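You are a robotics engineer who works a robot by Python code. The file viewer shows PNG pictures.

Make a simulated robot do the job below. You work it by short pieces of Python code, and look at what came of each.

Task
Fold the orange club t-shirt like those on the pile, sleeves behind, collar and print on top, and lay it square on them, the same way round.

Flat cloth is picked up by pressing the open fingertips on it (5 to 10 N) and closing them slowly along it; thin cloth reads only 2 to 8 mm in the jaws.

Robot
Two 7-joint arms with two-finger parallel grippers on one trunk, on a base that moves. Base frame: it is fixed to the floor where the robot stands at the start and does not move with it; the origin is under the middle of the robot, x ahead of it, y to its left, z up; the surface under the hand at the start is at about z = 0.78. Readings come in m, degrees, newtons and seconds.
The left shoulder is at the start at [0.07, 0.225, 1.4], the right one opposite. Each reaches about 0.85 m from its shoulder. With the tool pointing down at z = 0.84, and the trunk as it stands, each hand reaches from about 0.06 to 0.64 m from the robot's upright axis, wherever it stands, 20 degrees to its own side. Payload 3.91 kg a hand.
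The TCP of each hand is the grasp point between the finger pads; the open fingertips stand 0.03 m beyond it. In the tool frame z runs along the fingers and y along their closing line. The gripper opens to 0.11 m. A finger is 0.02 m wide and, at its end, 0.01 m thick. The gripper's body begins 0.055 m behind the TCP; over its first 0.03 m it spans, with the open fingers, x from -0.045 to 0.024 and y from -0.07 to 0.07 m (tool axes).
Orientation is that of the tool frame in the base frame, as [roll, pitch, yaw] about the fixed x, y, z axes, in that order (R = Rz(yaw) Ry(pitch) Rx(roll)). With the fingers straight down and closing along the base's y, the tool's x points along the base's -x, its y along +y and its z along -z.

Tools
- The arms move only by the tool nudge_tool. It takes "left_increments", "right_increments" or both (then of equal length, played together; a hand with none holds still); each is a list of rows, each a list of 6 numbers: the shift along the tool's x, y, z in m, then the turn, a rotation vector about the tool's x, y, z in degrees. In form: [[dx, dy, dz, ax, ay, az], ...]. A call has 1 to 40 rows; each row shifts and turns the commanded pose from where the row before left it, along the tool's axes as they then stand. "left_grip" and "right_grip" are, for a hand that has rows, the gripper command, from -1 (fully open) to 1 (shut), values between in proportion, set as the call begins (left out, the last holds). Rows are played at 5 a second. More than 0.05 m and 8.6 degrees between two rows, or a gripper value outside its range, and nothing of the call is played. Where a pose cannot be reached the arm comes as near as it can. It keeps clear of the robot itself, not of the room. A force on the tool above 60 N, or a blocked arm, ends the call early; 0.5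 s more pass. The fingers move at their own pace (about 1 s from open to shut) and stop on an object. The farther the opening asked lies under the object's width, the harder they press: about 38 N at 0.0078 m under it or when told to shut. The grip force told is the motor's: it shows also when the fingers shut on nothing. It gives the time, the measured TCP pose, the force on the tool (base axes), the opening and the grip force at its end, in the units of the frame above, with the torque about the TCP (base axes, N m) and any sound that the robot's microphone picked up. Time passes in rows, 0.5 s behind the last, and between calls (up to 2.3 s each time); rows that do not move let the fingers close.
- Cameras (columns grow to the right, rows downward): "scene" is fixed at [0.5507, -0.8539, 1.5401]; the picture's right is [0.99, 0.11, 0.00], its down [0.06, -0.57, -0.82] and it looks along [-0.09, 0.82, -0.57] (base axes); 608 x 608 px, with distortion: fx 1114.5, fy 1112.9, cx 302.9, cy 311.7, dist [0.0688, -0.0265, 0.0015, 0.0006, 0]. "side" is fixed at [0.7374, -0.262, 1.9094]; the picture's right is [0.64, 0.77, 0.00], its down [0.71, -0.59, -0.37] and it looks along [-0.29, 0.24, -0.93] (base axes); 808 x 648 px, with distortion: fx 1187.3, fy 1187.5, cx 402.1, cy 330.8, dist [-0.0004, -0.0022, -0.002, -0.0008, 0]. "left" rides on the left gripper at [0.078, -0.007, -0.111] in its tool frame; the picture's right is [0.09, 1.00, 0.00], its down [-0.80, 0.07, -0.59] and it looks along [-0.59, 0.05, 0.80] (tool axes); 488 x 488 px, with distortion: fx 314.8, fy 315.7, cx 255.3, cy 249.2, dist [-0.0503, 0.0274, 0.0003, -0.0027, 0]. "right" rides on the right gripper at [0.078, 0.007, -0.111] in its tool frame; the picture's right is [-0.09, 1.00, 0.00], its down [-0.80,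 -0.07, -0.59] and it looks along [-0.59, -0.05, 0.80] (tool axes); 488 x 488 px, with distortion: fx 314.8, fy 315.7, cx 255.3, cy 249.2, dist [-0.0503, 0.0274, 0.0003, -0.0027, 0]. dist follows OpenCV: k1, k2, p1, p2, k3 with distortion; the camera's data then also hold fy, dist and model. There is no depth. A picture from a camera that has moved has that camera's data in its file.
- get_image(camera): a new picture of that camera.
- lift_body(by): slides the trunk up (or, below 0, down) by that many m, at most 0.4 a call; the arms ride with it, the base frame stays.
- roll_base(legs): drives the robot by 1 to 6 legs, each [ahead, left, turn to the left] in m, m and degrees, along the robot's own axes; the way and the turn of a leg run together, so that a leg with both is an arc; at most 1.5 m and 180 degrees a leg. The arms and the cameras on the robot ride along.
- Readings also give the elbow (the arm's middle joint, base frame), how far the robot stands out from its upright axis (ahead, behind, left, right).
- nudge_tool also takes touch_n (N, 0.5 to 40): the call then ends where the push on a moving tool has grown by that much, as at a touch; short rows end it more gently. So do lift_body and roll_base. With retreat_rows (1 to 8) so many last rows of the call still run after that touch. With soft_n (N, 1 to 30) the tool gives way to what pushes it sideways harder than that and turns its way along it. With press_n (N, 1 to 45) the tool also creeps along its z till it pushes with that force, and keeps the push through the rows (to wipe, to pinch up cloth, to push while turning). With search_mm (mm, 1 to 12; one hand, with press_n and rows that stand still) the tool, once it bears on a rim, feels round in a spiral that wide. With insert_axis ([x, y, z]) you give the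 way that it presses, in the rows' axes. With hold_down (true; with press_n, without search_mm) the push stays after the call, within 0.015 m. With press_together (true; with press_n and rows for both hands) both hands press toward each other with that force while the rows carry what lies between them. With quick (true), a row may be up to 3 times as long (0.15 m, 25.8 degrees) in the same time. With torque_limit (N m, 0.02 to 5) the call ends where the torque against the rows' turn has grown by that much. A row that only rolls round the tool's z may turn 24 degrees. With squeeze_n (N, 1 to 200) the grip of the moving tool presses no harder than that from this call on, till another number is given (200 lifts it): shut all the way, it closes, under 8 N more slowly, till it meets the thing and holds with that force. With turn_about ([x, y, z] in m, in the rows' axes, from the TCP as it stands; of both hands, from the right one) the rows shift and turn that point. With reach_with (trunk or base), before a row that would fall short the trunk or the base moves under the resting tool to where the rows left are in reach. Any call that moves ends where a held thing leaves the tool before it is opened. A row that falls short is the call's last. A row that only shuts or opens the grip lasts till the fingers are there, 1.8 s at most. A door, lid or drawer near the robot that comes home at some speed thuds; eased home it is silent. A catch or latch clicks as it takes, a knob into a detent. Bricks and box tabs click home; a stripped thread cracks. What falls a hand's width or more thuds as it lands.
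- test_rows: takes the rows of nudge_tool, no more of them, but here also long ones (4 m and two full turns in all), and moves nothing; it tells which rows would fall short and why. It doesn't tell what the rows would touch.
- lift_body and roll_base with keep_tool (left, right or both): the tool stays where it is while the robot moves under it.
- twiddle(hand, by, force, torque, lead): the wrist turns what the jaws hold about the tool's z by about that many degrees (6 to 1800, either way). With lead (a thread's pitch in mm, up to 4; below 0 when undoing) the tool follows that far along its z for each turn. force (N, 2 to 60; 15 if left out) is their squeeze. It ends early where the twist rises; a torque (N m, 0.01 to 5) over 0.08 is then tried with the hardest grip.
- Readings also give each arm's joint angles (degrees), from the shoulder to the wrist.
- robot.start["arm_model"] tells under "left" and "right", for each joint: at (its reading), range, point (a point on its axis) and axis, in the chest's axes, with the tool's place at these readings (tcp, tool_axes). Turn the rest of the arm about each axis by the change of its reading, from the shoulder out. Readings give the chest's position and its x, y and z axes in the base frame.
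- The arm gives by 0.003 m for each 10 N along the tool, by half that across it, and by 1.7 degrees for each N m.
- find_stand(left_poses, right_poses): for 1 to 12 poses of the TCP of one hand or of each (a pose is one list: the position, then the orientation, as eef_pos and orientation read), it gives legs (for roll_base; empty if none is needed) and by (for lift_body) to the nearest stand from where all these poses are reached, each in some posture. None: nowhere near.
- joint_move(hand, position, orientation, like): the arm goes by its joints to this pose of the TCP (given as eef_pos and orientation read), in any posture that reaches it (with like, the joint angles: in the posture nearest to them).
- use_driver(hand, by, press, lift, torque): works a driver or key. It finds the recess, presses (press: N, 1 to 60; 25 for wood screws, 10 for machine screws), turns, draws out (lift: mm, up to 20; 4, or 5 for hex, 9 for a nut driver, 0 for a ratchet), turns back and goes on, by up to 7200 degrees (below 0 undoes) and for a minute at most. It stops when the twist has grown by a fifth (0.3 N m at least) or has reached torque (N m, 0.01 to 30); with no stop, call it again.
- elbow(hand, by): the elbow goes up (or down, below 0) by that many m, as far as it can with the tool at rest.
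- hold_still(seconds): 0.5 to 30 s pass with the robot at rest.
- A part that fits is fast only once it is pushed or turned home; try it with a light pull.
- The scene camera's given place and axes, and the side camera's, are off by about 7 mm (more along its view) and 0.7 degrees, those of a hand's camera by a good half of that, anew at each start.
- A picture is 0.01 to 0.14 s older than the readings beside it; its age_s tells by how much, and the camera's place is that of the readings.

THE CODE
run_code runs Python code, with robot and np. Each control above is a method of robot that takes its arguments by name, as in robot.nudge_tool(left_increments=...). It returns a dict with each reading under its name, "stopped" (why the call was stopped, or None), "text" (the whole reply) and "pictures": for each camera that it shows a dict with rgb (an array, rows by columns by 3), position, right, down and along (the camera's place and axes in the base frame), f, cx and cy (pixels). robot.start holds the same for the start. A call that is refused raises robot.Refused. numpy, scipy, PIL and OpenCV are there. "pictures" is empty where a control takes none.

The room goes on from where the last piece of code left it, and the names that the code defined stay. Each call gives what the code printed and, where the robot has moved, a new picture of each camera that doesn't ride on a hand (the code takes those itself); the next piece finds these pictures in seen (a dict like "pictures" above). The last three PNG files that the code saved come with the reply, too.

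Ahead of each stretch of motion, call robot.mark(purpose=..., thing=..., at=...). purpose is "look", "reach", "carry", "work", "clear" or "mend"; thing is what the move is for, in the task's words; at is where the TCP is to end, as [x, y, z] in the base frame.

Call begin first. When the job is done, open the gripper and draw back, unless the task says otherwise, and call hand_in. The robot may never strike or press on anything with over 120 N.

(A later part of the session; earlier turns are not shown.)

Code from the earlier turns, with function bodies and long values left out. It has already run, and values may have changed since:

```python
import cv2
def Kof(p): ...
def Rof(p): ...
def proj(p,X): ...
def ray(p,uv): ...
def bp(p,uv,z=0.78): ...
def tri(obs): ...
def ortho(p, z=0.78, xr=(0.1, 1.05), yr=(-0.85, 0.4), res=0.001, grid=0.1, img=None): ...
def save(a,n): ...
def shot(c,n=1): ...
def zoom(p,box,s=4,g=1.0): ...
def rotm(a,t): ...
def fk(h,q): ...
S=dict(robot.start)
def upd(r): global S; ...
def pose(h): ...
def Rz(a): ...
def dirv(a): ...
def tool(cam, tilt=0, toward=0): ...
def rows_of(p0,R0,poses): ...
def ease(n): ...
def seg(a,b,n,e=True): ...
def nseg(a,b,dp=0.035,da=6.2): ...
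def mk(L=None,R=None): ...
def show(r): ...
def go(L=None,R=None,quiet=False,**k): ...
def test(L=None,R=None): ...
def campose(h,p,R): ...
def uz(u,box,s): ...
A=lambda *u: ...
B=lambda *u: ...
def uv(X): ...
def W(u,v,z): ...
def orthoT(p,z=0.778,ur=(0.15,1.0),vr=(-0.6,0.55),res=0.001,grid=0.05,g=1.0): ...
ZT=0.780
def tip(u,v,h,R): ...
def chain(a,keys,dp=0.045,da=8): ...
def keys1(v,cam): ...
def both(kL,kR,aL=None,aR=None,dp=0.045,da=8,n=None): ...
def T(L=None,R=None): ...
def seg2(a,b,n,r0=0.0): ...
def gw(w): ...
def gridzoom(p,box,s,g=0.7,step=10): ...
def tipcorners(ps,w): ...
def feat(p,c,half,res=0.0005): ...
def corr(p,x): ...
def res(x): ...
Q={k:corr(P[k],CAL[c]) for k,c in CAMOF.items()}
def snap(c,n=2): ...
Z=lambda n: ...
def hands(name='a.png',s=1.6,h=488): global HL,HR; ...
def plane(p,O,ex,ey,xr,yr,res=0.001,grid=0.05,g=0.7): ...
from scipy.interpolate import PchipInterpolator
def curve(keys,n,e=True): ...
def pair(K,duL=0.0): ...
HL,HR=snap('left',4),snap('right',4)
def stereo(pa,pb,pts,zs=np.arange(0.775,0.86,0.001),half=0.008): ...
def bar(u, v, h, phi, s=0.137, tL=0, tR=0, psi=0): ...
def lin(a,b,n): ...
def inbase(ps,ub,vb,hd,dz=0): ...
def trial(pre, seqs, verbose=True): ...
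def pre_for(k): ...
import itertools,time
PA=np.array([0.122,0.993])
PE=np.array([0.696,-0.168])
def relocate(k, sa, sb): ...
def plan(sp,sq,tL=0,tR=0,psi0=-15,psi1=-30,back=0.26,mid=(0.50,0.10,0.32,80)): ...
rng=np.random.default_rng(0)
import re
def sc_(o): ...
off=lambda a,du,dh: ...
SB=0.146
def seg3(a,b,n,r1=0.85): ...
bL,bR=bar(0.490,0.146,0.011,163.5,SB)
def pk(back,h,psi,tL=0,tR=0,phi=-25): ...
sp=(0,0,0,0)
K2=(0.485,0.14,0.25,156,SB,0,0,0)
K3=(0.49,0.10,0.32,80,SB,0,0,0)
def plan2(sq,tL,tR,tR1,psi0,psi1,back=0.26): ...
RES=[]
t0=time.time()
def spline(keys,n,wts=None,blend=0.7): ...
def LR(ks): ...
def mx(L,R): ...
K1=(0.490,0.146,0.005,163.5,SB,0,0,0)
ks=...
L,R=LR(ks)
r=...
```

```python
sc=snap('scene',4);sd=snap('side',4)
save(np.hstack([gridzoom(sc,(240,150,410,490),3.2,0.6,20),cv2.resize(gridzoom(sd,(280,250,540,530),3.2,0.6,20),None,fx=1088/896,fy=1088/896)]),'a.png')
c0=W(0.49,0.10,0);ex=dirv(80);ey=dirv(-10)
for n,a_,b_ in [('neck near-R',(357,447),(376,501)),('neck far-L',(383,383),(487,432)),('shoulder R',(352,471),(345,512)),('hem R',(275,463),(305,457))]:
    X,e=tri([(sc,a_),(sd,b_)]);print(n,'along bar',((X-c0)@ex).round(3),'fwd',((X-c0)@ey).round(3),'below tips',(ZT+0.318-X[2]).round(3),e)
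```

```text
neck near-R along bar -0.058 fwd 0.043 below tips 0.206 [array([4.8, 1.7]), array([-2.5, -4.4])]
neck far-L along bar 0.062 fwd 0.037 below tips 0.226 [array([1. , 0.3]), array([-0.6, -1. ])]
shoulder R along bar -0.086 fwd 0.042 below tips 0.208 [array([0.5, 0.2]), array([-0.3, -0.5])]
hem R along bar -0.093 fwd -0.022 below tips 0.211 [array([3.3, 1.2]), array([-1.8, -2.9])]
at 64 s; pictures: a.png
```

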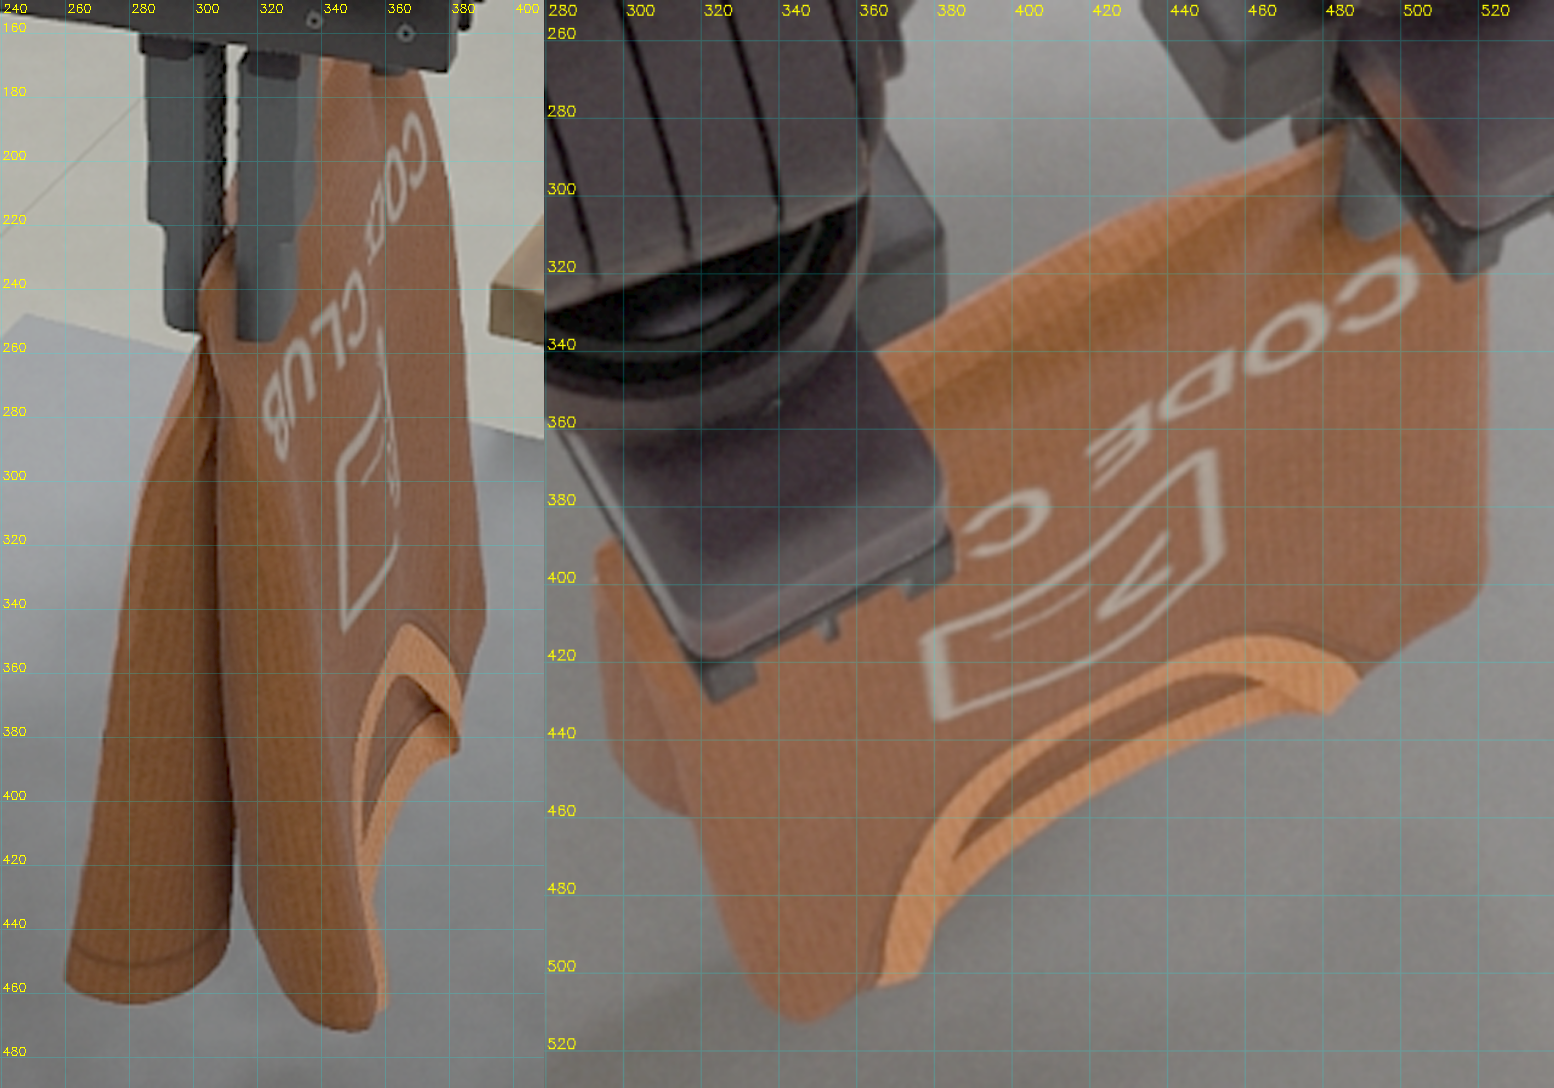

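```python
K3=(0.49,0.10,0.32,80,SB+0.001,0,0,0)
def laykeys(tL,tR,psi0,psi1,b0=0.25):
    f=lambda t:psi0+(psi1-psi0)*t
    return [pk(b0,0.285,psi0,tL,tR),pk(b0-0.005,0.255,psi0,tL,tR),pk(0.21,0.238,f(.1),tL,tR),pk(0.125,0.19,f(.45),tL,tR),pk(0.065,0.125,f(.75),tL,tR),pk(0.028,0.088,f(.9),tL,tR),pk(0,0.072,psi1,tL,tR)]
def plan3(sq,tL,tR,psi0,psi1):
    k4=relocate(K3,sp,sq);ks=laykeys(tL,tR,psi0,psi1)
    k5=list(ks[0]);k5[2]=0.30
    lay=[]
    for a,b in zip([tuple(k5)]+ks[:-1],ks): lay+=lin(a,b,2)
    k7=pk(-0.045,0.105,psi1+10,tL,tR)
    b=bar(*K3)
    return trial(([b[0]],[b[1]]),[('turn2',sq,lin(k4,k5,12)),('lay',sq,lay),('off',sq,lin(ks[-1],k7,2))])
for hd in (-30,-35,-40):
  for ub in (0.12,0.15):
    print(hd,ub,[(vb,(lambda o:'OK' if o=='OK' else ','.join(re.findall(r'(l|r)\w+: (\d+)\.\.(\d+)',o)[i][0]+re.findall(r'(l|r)\w+: (\d+)\.\.(\d+)',o)[i][1] for i in range(len(re.findall(r'(l|r)\w+: (\d+)\.\.(\d+)',o)))))(plan3((ub,vb,hd,0),-3,13,-42,-22))) for vb in (-0.12,-0.09,-0.06,-0.03,0,0.03,0.06)])
```

```text
-30 0.12 [(-0.12, 'r24'), (-0.09, 'r27'), (-0.06, 'l13,r13'), (-0.03, 'l12,r13'), (0, 'l11,r13'), (0.03, 'l10,r12'), (0.06, 'l9,r13')]
-30 0.15 [(-0.12, 'r25'), (-0.09, 'OK'), (-0.06, 'OK'), (-0.03, 'l13'), (0, 'l12'), (0.03, 'l11,r13'), (0.06, 'l9,r13')]
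-35 0.12 [(-0.12, 'r21'), (-0.09, 'r23'), (-0.06, 'r27'), (-0.03, 'r13'), (0, 'l13'), (0.03, 'l11,r13'), (0.06, 'l10,r12')]
-35 0.15 [(-0.12, 'r23'), (-0.09, 'r25'), (-0.06, 'OK'), (-0.03, 'OK'), (0, 'l13'), (0.03, 'l12'), (0.06, 'l11,r13')]
-40 0.12 [(-0.12, 'r20'), (-0.09, 'r21'), (-0.06, 'r23'), (-0.03, 'r26'), (0, 'l17'), (0.03, 'l13'), (0.06, 'l12,r13')]
-40 0.15 [(-0.12, 'r20'), (-0.09, 'r22'), (-0.06, 'r24'), (-0.03, 'OK'), (0, 'OK'), (0.03, 'l13'), (0.06, 'l12')]
at 64 s; pictures: scene, side
```

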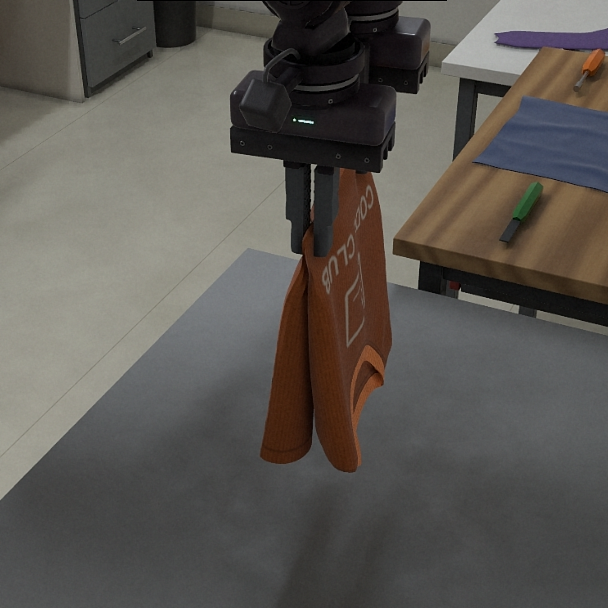

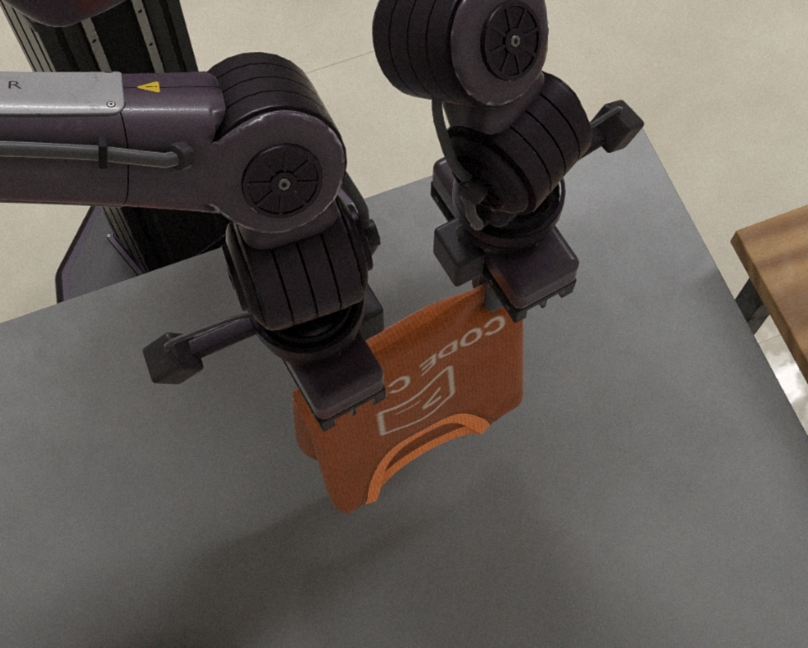

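```python
x0,y0,h0=S['robot x, y, heading'];tgt=W(0.157,-0.045,0)-np.array([x0,y0,0]);th=-35-h0
d=Rz(-h0-th/2)@tgt/np.sinc(th/360)
print(d,th)
robot.mark(purpose='carry',thing='orange club t-shirt, to the pile',at=bar(*pk(0.25,0.30,-42,-3,13))[0][0].tolist())
r=upd(robot.roll_base(legs=[[float(d[0]),float(d[1]),float(th)]]));show(r)
print(uv(np.r_[S['robot x, y, heading'][:2],0]))
hands(h=340)
```

```text
[ 0.15949438 -0.04733057  0.        ] -34.8
stopped: None
time: 65.9
left_eef_pos: [0.5628, -0.3651, 1.127]
left_orientation: [179.9, -0.2, 45.0]
left_contact_force: [0.7, 2.6, -1.7]
left_torque: [-0.24, 0.16, 0.15]
left_grip_width: 0.0069
left_gripper_force: 29.7
left_joint angles: [126.5, 6.1, -123.1, 87.5, -63.2, 37.0, 69.3]
left_elbow: [0.535, -0.074, 1.469]
right_eef_pos: [0.4624, -0.4701, 1.1286]
right_orientation: [179.9, 0.1, -134.8]
right_contact_force: [0.0, 2.2, -0.1]
right_torque: [-0.26, 0.02, 0.13]
right_grip_width: 0.0064
right_gripper_force: 24.3
right_joint angles: [126.6, 27.7, -120.5, 101.9, -71.6, 28.7, 80.3]
right_elbow: [0.181, -0.547, 1.455]
robot x, y, heading: [0.135, -0.0916, -34.6]
chest position: [0.1413, -0.0932, 1.2993]
[ 0.15669859 -0.04539948]
at 66 s; pictures: scene, side, a.png
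```

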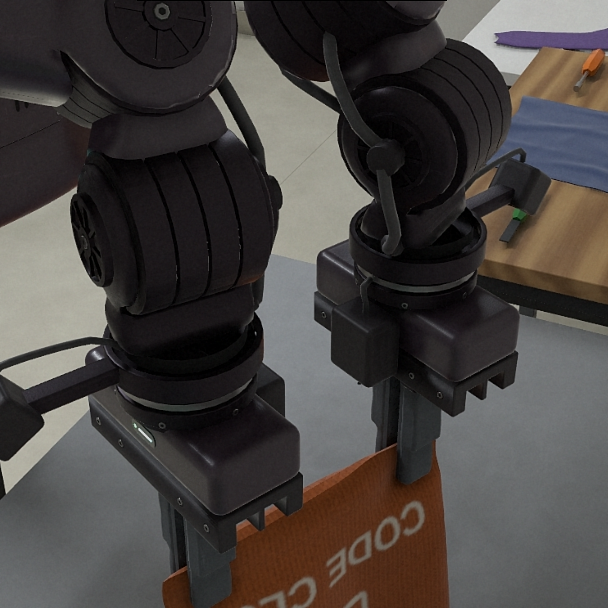

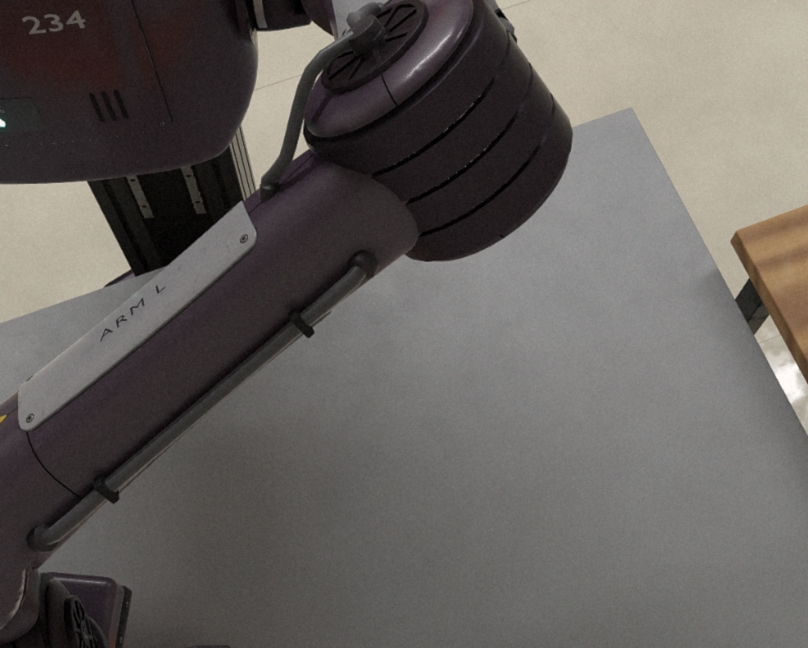

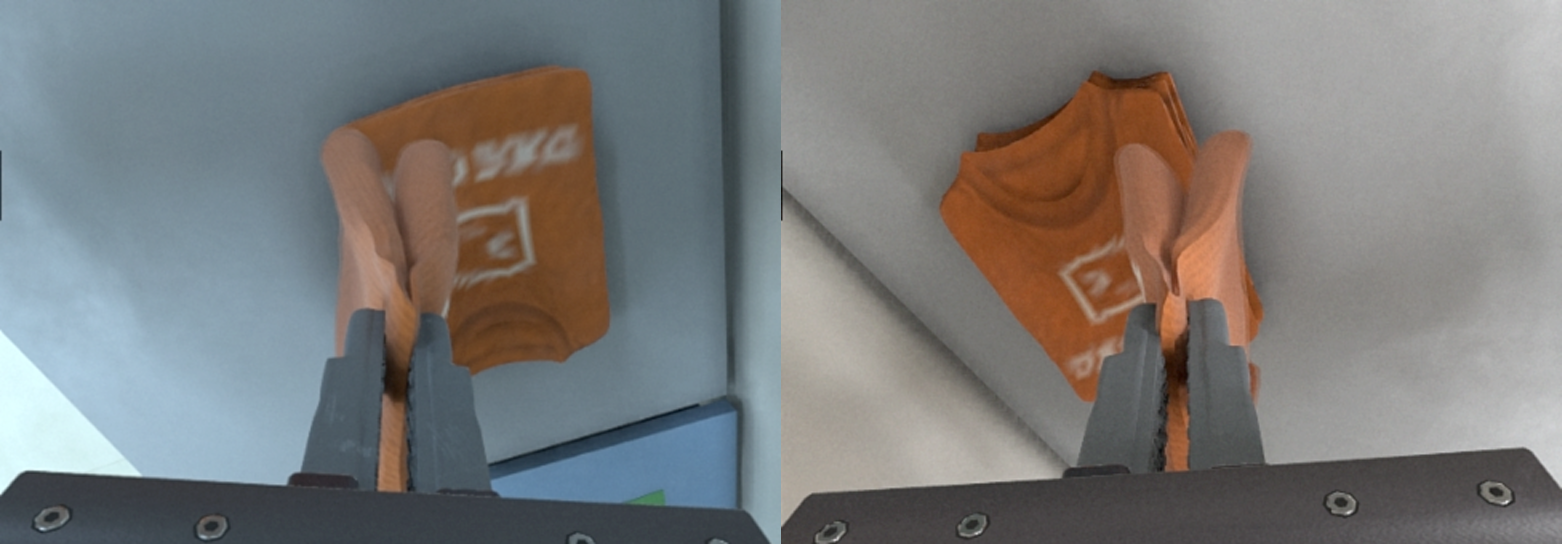

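```python
HL,HR=snap('left',5),snap('right',5);Q['l3'],Q['r3']=HL,HR
save(np.hstack([orthoT(c,0.833,(0.53,0.87),(-0.45,-0.08),0.0007,g=0.8) for c in (HL,HR,Q['r1'])]),'a.png')
save(np.hstack([orthoT(c,0.779,(0.5,0.95),(-0.6,-0.05),0.0008,g=0.8) for c in (HL,HR)]),'b.png')
```

```text
at 68 s; pictures: a.png, b.png
```

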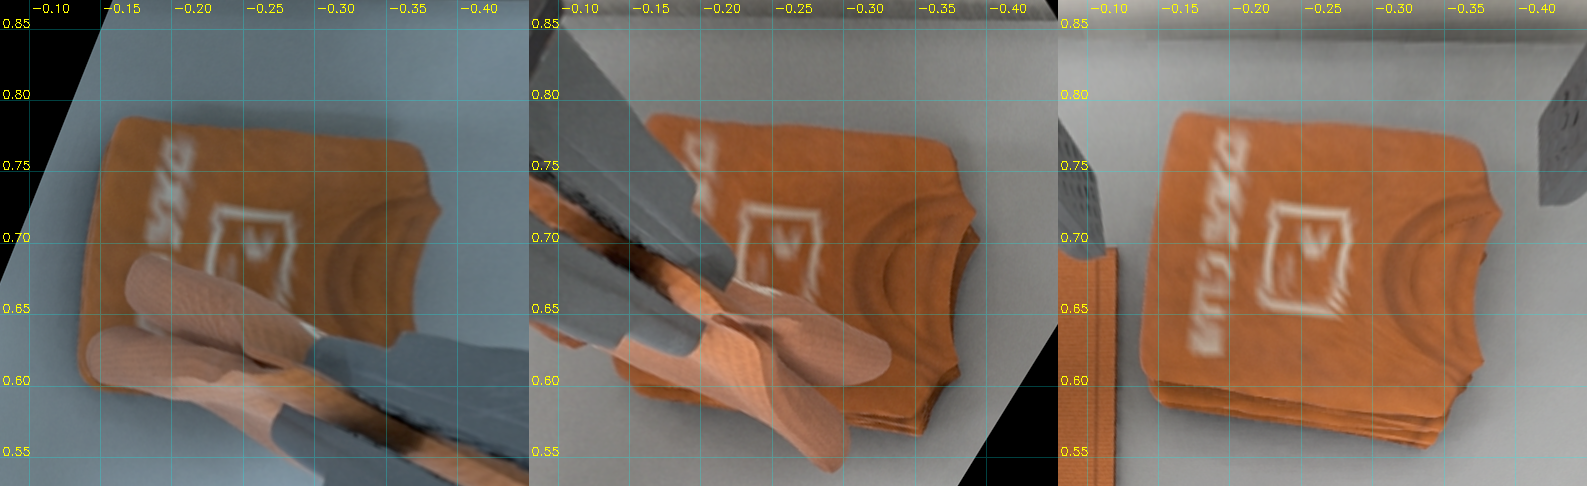

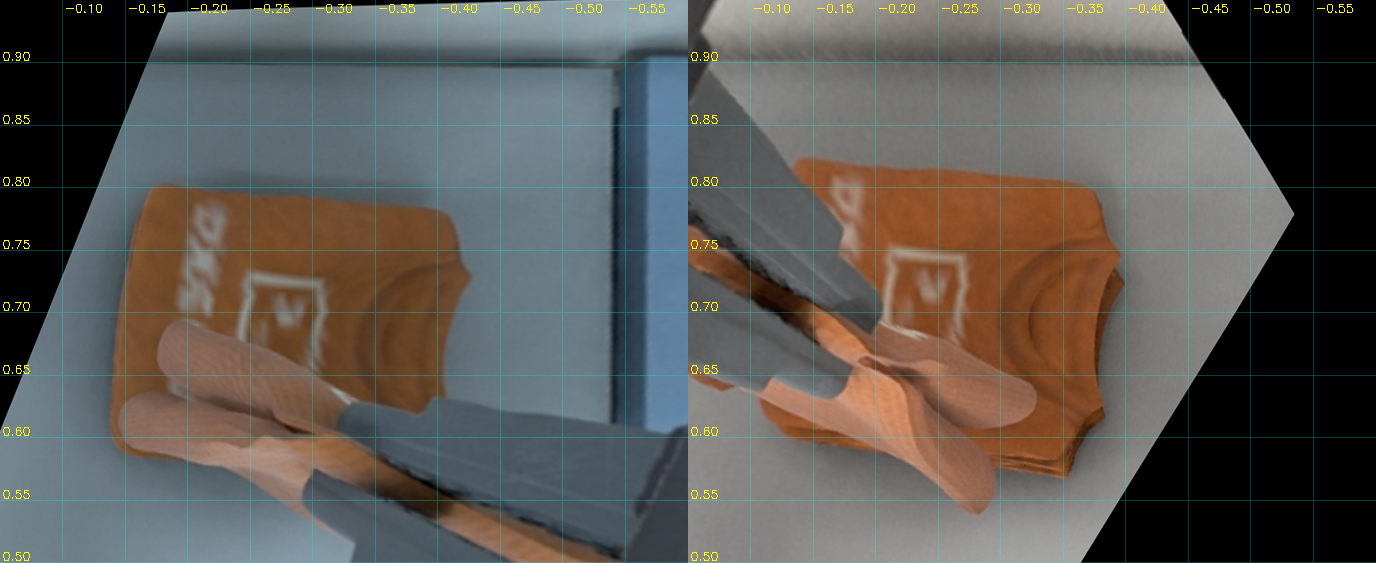

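```python
PE=np.array([0.694,-0.167])
def curbar():
    (pL,RL),(pR,RR)=pose('left'),pose('right');a=pL+RL[:,2]*0.03;b=pR+RR[:,2]*0.03;c=(a+b)/2;d=a-b
    return tuple(uv(c))+(c[2]-ZT,np.degrees(np.arctan2(d[1],d[0])),np.linalg.norm(d))
print(np.round(curbar(),4))
k4=curbar()[:4]+(SB,0,0,0)
lk=laykeys(-3,13,-42,-23)
km=tuple(0.5*(np.array(k4)+np.array(lk[0])));km=km[:2]+(0.315,)+km[3:]
ks2=spline([k4,km,lk[0]],20)
ks3=spline(lk,20)
L,R=LR(ks2);print(mx(L,R))
L3,R3=LR(ks3)
r=T(L+L3,R+R3)
if 'every row' in r['text']:
    go(L,R);hands(h=340);print(np.round(curbar(),4))
```

```text
[ 0.6166 -0.2387  0.3178 46.2411  0.1453]
(np.float64(0.0175), np.float64(5.71))
    every row is in reach
stopped: None
time: 72.8
left_eef_pos: [0.575, -0.6141, 1.0865]
left_orientation: [137.9, -2.4, -23.1]
left_contact_force: [1.3, 3.3, 1.0]
left_torque: [-0.1, 0.42, 0.25]
left_grip_width: 0.0067
left_gripper_force: 29.9
left_joint angles: [101.5, -8.9, -127.8, 46.0, -14.8, 36.1, 10.9]
left_elbow: [0.526, -0.163, 1.346]
right_eef_pos: [0.4392, -0.5507, 1.0855]
right_orientation: [-137.4, 9.6, 164.0]
right_contact_force: [1.0, 1.6, 0.5]
right_torque: [-0.04, 0.27, 0.1]
right_grip_width: 0.0064
right_gripper_force: 23.9
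right_joint angles: [127.7, 4.3, -138.6, 105.7, -78.0, 4.4, 161.0]
right_elbow: [0.264, -0.464, 1.471]
left joints allow a turn about the tool's z of: [200.0, -180.0]
right joints allow a turn about the tool's z of: [10.0, -330.0]
robot x, y, heading: [0.1351, -0.0917, -34.6]
chest position: [0.1417, -0.0958, 1.2991]
[  0.664   -0.4173   0.284  -25.261    0.1447]
at 73 s; pictures: scene, side, a.png
```

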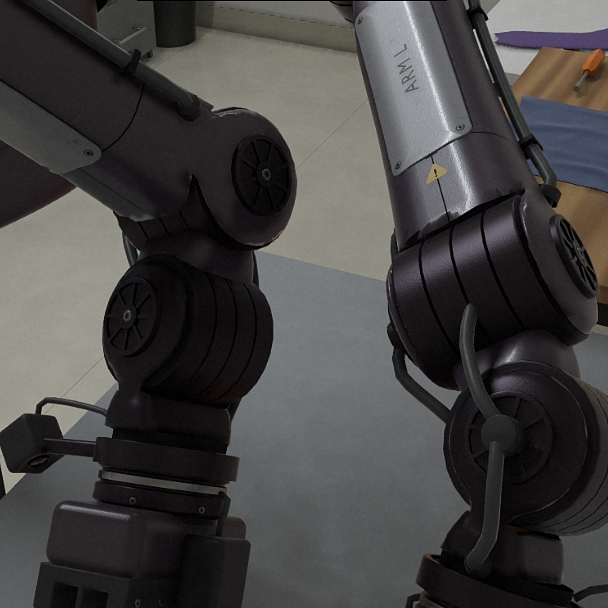

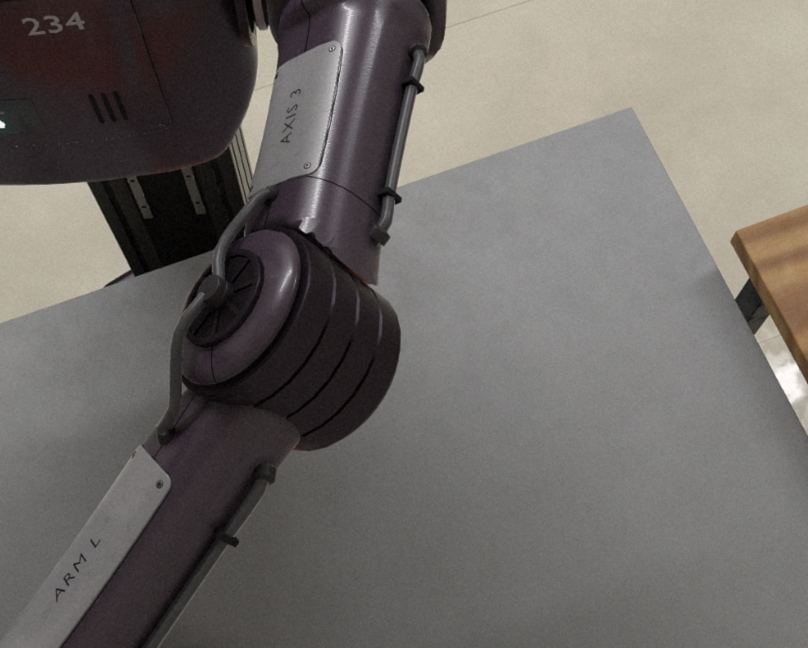

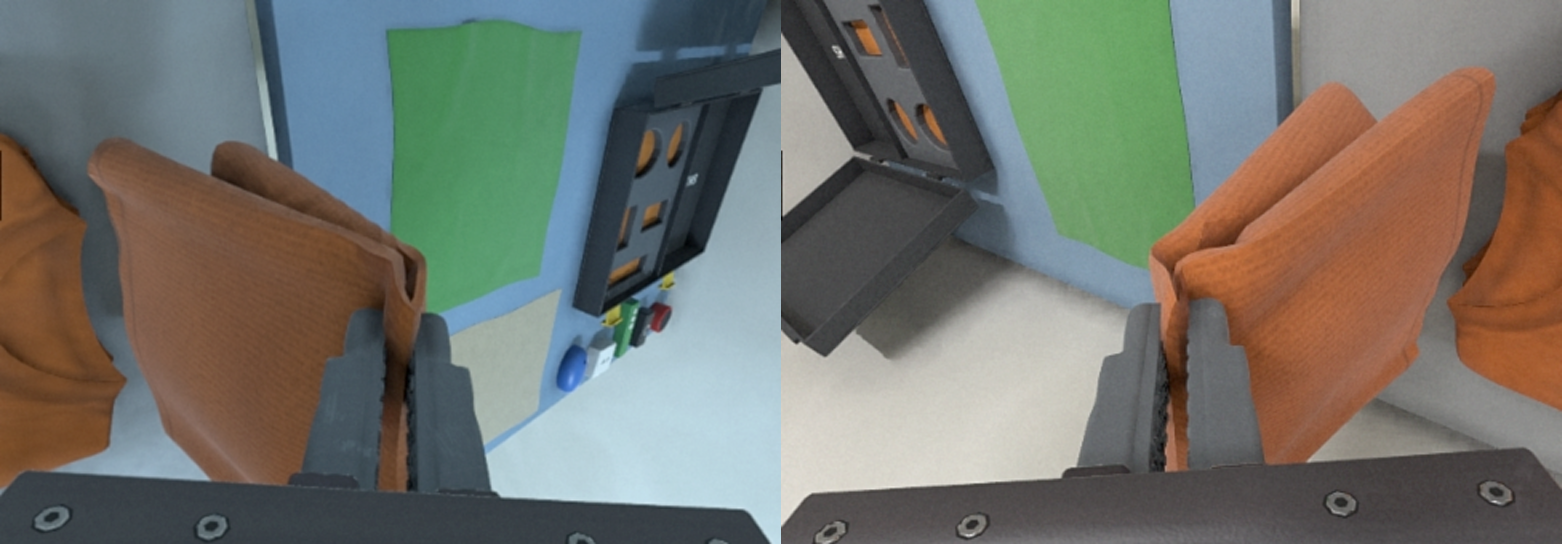

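```python
HL,HR=snap('left',3),snap('right',3)
PB=np.array([0.993,-0.122])
def pf(X): q=uv(X)-PE;return np.round([-(q@PA),q@PB,X[2]-ZT],4)
for n,a_,b_ in [('hem far',(56,108),(398,222)),('hem near',(103,270),(444,48))]:
    X,e=tri([(HL,a_),(HR,b_)]);print(n,'back,side,h',pf(X),e)
save(np.hstack([gridzoom(HL,(0,50,280,310),2.8,0.7,20),gridzoom(HR,(208,20,488,280),2.8,0.7,20)]),'a.png')
```

```text
hem far back,side,h [0.2226 0.086  0.0794] [array([-0.5,  0. ]), array([-0.3, -0.1])]
hem near back,side,h [ 0.2341 -0.0865  0.0737] [array([ 0.9, -0.2]), array([1.4, 0.1])]
at 73 s; pictures: a.png
```

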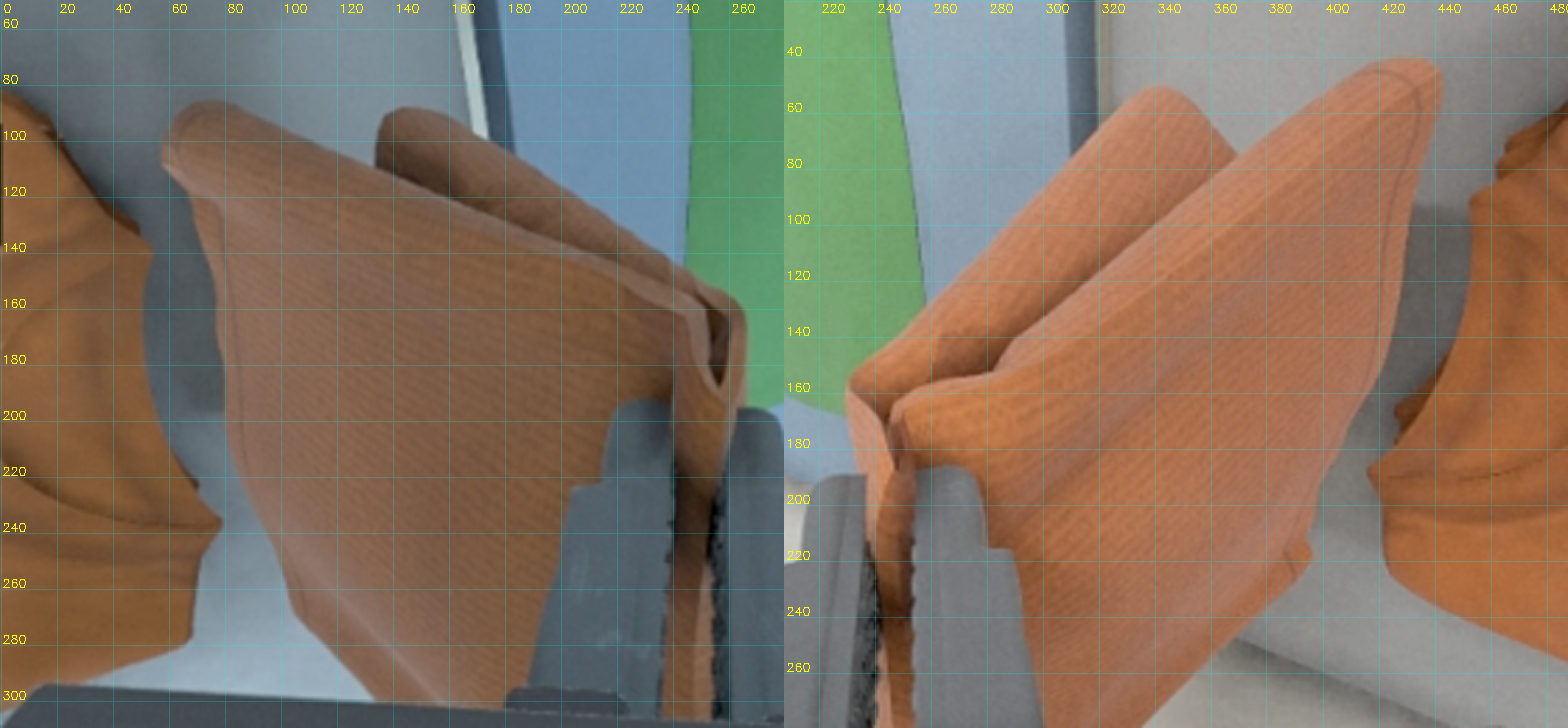

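```python
f=lambda t:-42+19*t
lk=[pk(0.25,0.285,-42,-3,13),pk(0.248,0.252,-42,-3,13),pk(0.21,0.233,f(.1),-3,13),pk(0.125,0.186,f(.45),-3,12),pk(0.065,0.125,f(.75),-2,11),pk(0.022,0.088,f(.9),-2,10)]
ks3=spline(lk,20);L,R=LR(ks3);print(mx(L,R))
Le,Re=LR(lin(lk[-1],pk(0,0.072,-24,-1,9),3)+lin(pk(0,0.072,-24,-1,9),pk(-0.045,0.10,-13,-1,9),4))
r=T(L+Le,R+Re)
if 'every row' in r['text']:
    robot.mark(purpose='carry',thing='orange club t-shirt: lay it square on the pile',at=Le[2][0].tolist())
    go(L,R);hands(h=340);print(np.round(curbar(),4))
    save(np.hstack([orthoT(c,0.85,(0.53,0.87),(-0.45,-0.08),0.0005,g=0.8) for c in (HL,HR)]),'b.png')
```

```text
(np.float64(0.021), np.float64(1.64))
    every row is in reach
stopped: None
time: 78.6
left_eef_pos: [0.6689, -0.4106, 0.8956]
left_orientation: [155.3, -1.4, -23.9]
left_contact_force: [2.7, 2.9, 1.0]
left_torque: [-0.32, 0.52, 0.17]
left_grip_width: 0.0066
left_gripper_force: 29.1
left_joint angles: [88.9, 13.6, -126.4, 60.6, -31.6, 24.2, -18.7]
left_elbow: [0.596, -0.069, 1.282]
right_eef_pos: [0.5354, -0.3503, 0.895]
right_orientation: [-154.6, 9.3, 158.9]
right_contact_force: [-0.6, 0.3, 2.2]
right_torque: [0.13, 0.21, 0.08]
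right_grip_width: 0.0063
right_gripper_force: 23.8
right_joint angles: [89.6, -17.2, -126.0, 68.0, -78.2, -3.3, 165.8]
right_elbow: [0.357, -0.391, 1.286]
left joints allow a turn about the tool's z of: [170.0, -290.0]
right joints allow a turn about the tool's z of: [10.0, -50.0]
robot x, y, heading: [0.1351, -0.0917, -34.6]
chest position: [0.1428, -0.0942, 1.2995]
[  0.6918  -0.1886   0.0883 -24.279    0.1421]
at 79 s; pictures: scene, side, a.png, b.png
```

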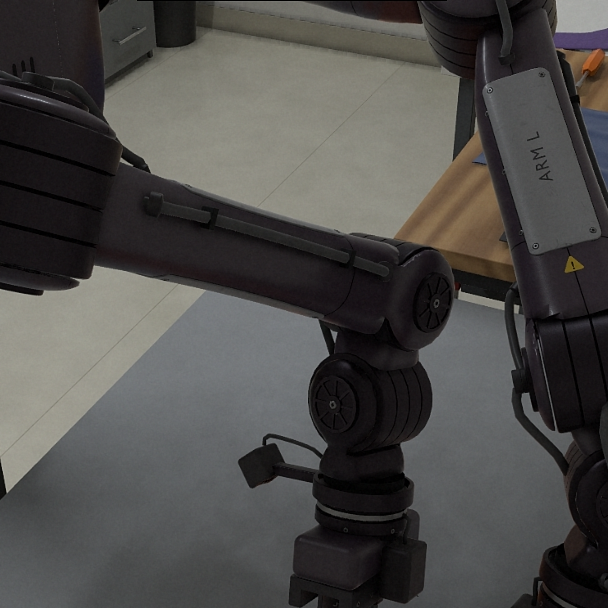

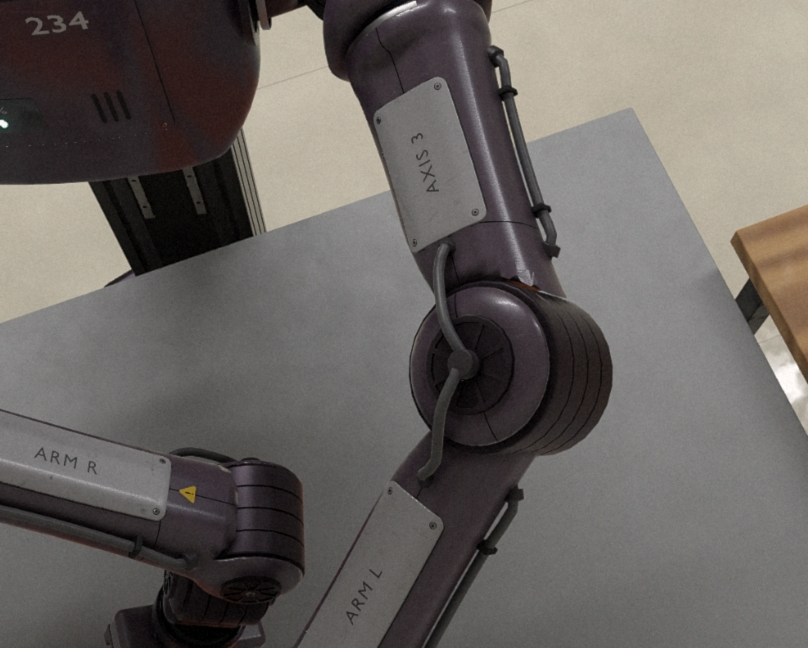

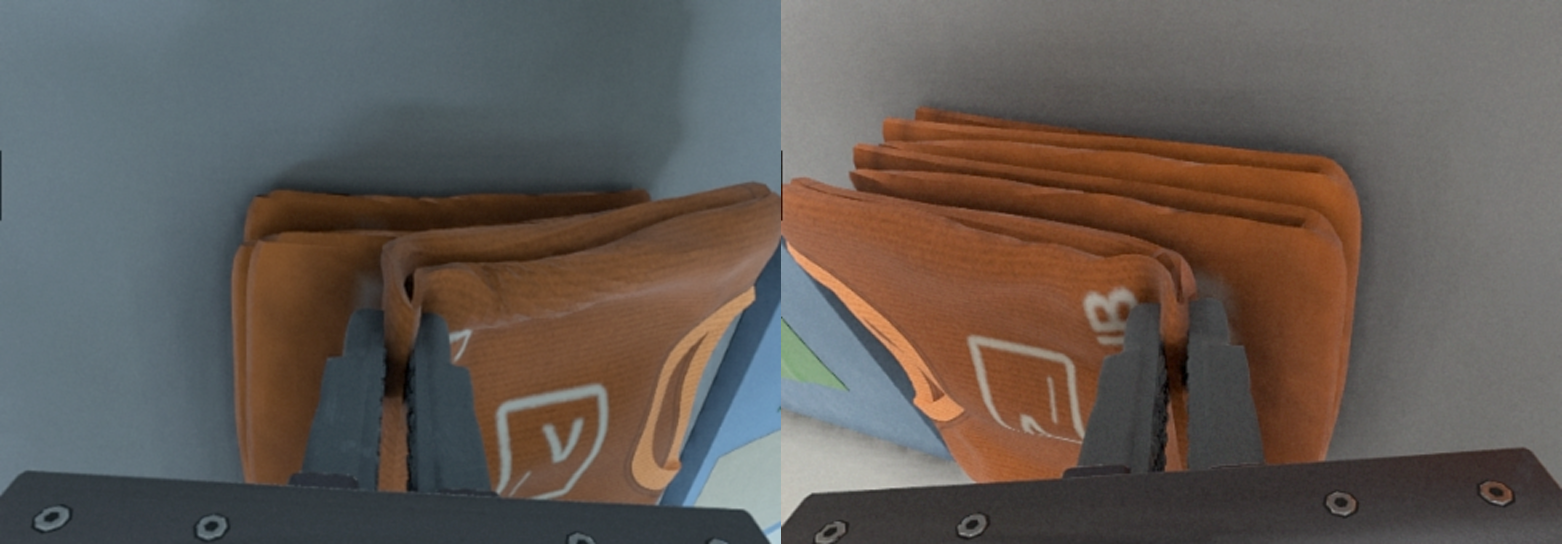

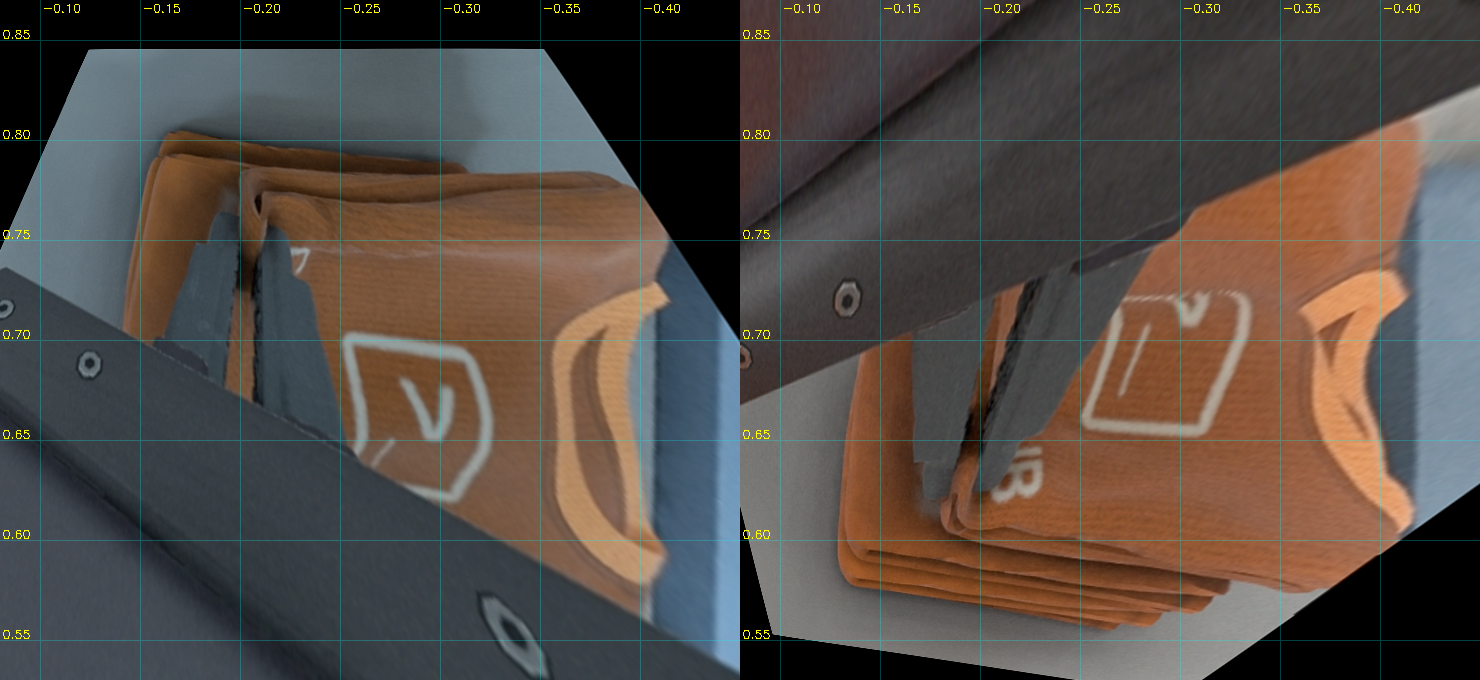

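```python
HL,HR=snap('left',5),snap('right',5)
save(np.hstack([gridzoom(HL,(228,100,488,330),3,0.7,20),gridzoom(HR,(0,90,260,320),3,0.7,20)]),'a.png')
```

```text
at 79 s; pictures: a.png
```

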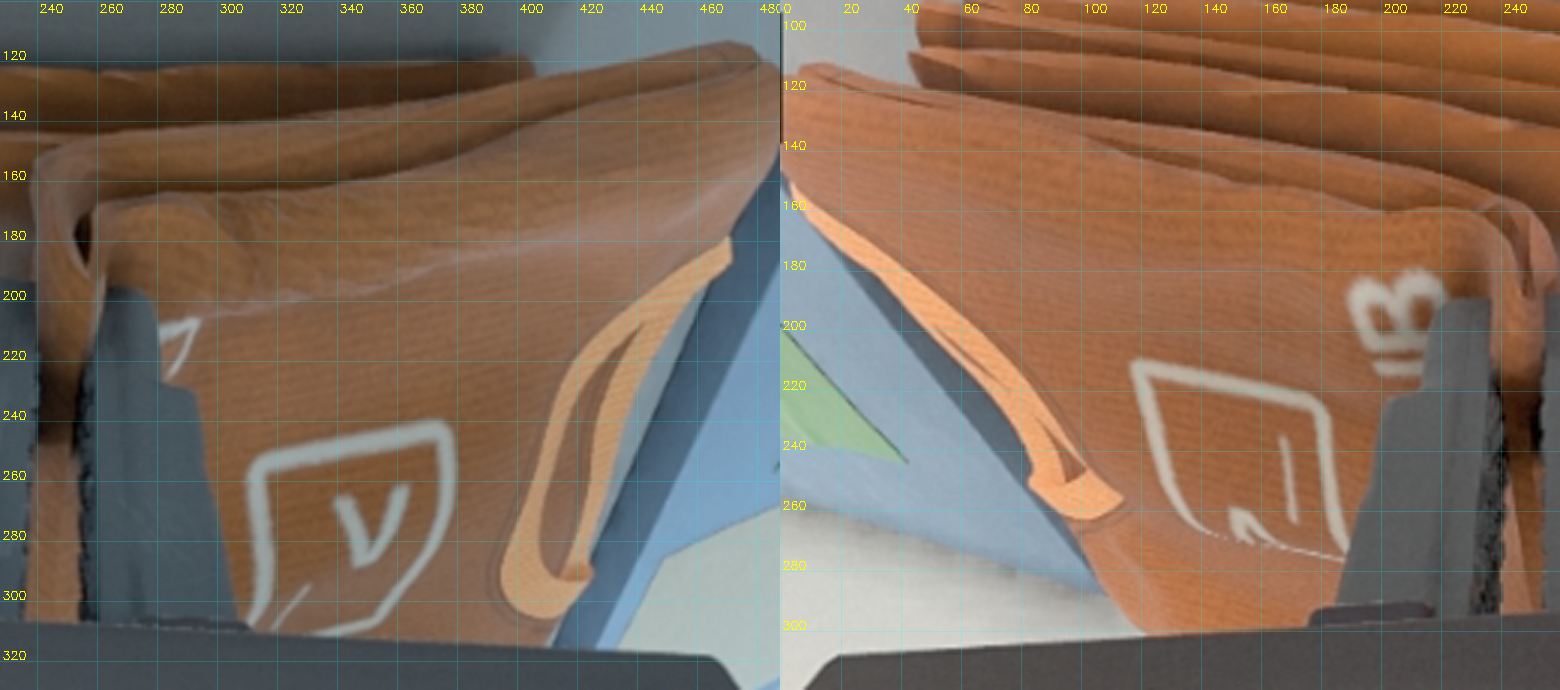

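```python
for n,a_,b_ in [('neck far',(471,186),(83,250)),('neck near',(425,290),(4,152)),('logo top far',(375,243),(137,265)),('logo top near',(353,307),(119,212)),('logo bottom far',(314,255),(186,274)),('> tip',(347,287),(151,260)),('_ end',(331,294),(171,263))]:
    X,e=tri([(HL,a_),(HR,b_)]);print(n,'back,side,h',pf(X),e)
for n,X in [('pile neck far',W(0.722,-0.391,0.833)),('pile neck near',W(0.615,-0.379,0.833)),('pile sh far',W(0.768,-0.372,0.833)),('pile sh near',W(0.58,-0.35,0.833)),('fold far',W(0.787,-0.162,0.833)),('fold near',W(0.607,-0.14,0.833))]: print(n,pf(X))
```

```text
neck far back,side,h [0.2413 0.0566 0.0692] [array([-0.8, -0.3]), array([-0.6,  0.3])]
neck near back,side,h [ 0.2462 -0.0608  0.0733] [array([-0.5, -0.3]), array([-0.8,  0.3])]
logo top far back,side,h [0.1362 0.0235 0.0814] [array([4.4, 1.8]), array([ 4. , -1.6])]
logo top near back,side,h [ 0.1287 -0.0362  0.0834] [array([-1.1, -0.5]), array([-1.3,  0.5])]
logo bottom far back,side,h [0.0862 0.0199 0.0768] [array([6.7, 2.3]), array([ 6.1, -1.7])]
> tip back,side,h [ 0.1068 -0.0023  0.0907] [array([0.8, 0.3]), array([ 0.8, -0.3])]
_ end back,side,h [ 0.0907 -0.0037  0.0903] [array([-1.7, -0.6]), array([-1.7,  0.6])]
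pile neck far [0.219  0.0551 0.053 ]
pile neck near [ 0.2202 -0.0526  0.053 ]
pile sh far [0.1945 0.0985 0.053 ]
pile sh near [ 0.1956 -0.0909  0.053 ]
fold far [-0.0163  0.0917  0.053 ]
fold near [-0.0162 -0.0897  0.053 ]
at 79 s; pictures: none, as the robot has not moved
```

```python
kc=curbar()[:5]+(-2,10,f(.9))
for tR_ in (4,6,8):
    ke=pk(-0.001,0.070,-24,0,tR_);ke=ke[:4]+(0.148,)+ke[5:]
    ks=spline([kc,ke],5,wts=[1]);L,R=LR(ks)
    ko=pk(-0.04,0.125,-14,0,tR_);Le,Re=LR(lin(ke,ko,4))
    r=T(L+Le,R+Re)
    if 'every row' in r['text']: break
print(tR_)
if 'every row' in r['text']:
    go(L,R);hands(h=340);print(np.round(curbar(),4))
```

```text
Traceback (most recent call last):
  File "code49", line 5, in <module>
    ks=spline([kc,ke],5,wts=[1]);L,R=LR(ks)
  File "code39", line 5, in spline
    d=np.r_[0,np.cumsum(wts)];d/=d[-1];t=np.arange(1,n+1)/n
                              ^^^^^^^^
numpy._core._exceptions._UFuncOutputCastingError: Cannot cast ufunc 'divide' output from dtype('float64') to dtype('int64') with casting rule 'same_kind'
at 79 s; pictures: none, as the robot has not moved
```

```python
for tR_ in (4,6,8):
    ke=pk(-0.001,0.070,-24,0,tR_);ke=ke[:4]+(0.148,)+ke[5:]
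    ks=spline([kc,ke],5,wts=[1.]);L,R=LR(ks)
    ko=pk(-0.04,0.125,-14,0,tR_);Le,Re=LR(lin(ke,ko,4))
    r=T(L+Le,R+Re)
    if 'every row' in r['text']: break
print(tR_)
if 'every row' in r['text']:
    go(L,R);hands(h=340);print(np.round(curbar(),4))
```

```text
right hand would fall short: row 4 (row 4: the arm would meet the robot's body; short by 0.005 m and 1.0 degrees; another posture of the arm reaches the last pose; with reach_with the robot looks for a place from which the rows are in reach)
    every row is in reach
6
stopped: None
time: 80.4
left_eef_pos: [0.6799, -0.395, 0.8812]
left_orientation: [155.2, -0.3, -25.4]
left_contact_force: [-1.2, 0.3, 6.9]
left_torque: [-0.49, 0.25, 0.11]
left_grip_width: 0.007
left_gripper_force: 30.6
left_joint angles: [87.1, 14.1, -127.7, 57.3, -30.7, 27.9, -21.7]
left_elbow: [0.597, -0.067, 1.272]
right_eef_pos: [0.5435, -0.3303, 0.8796]
right_orientation: [-155.4, 5.4, 157.4]
right_contact_force: [-0.7, -1.2, 6.9]
right_torque: [-0.34, 0.05, 0.07]
right_grip_width: 0.0069
right_gripper_force: 26.1
right_joint angles: [82.8, -21.0, -122.8, 55.1, -81.9, -3.2, 158.6]
right_elbow: [0.359, -0.369, 1.254]
left joints allow a turn about the tool's z of: [160.0, -270.0]
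right joints allow a turn about the tool's z of: [10.0, -10.0]
robot x, y, heading: [0.1351, -0.0918, -34.6]
chest position: [0.1412, -0.0938, 1.2991]
[  0.6939  -0.1685   0.0732 -25.4676   0.1479]
at 81 s; pictures: scene, side, a.png
```

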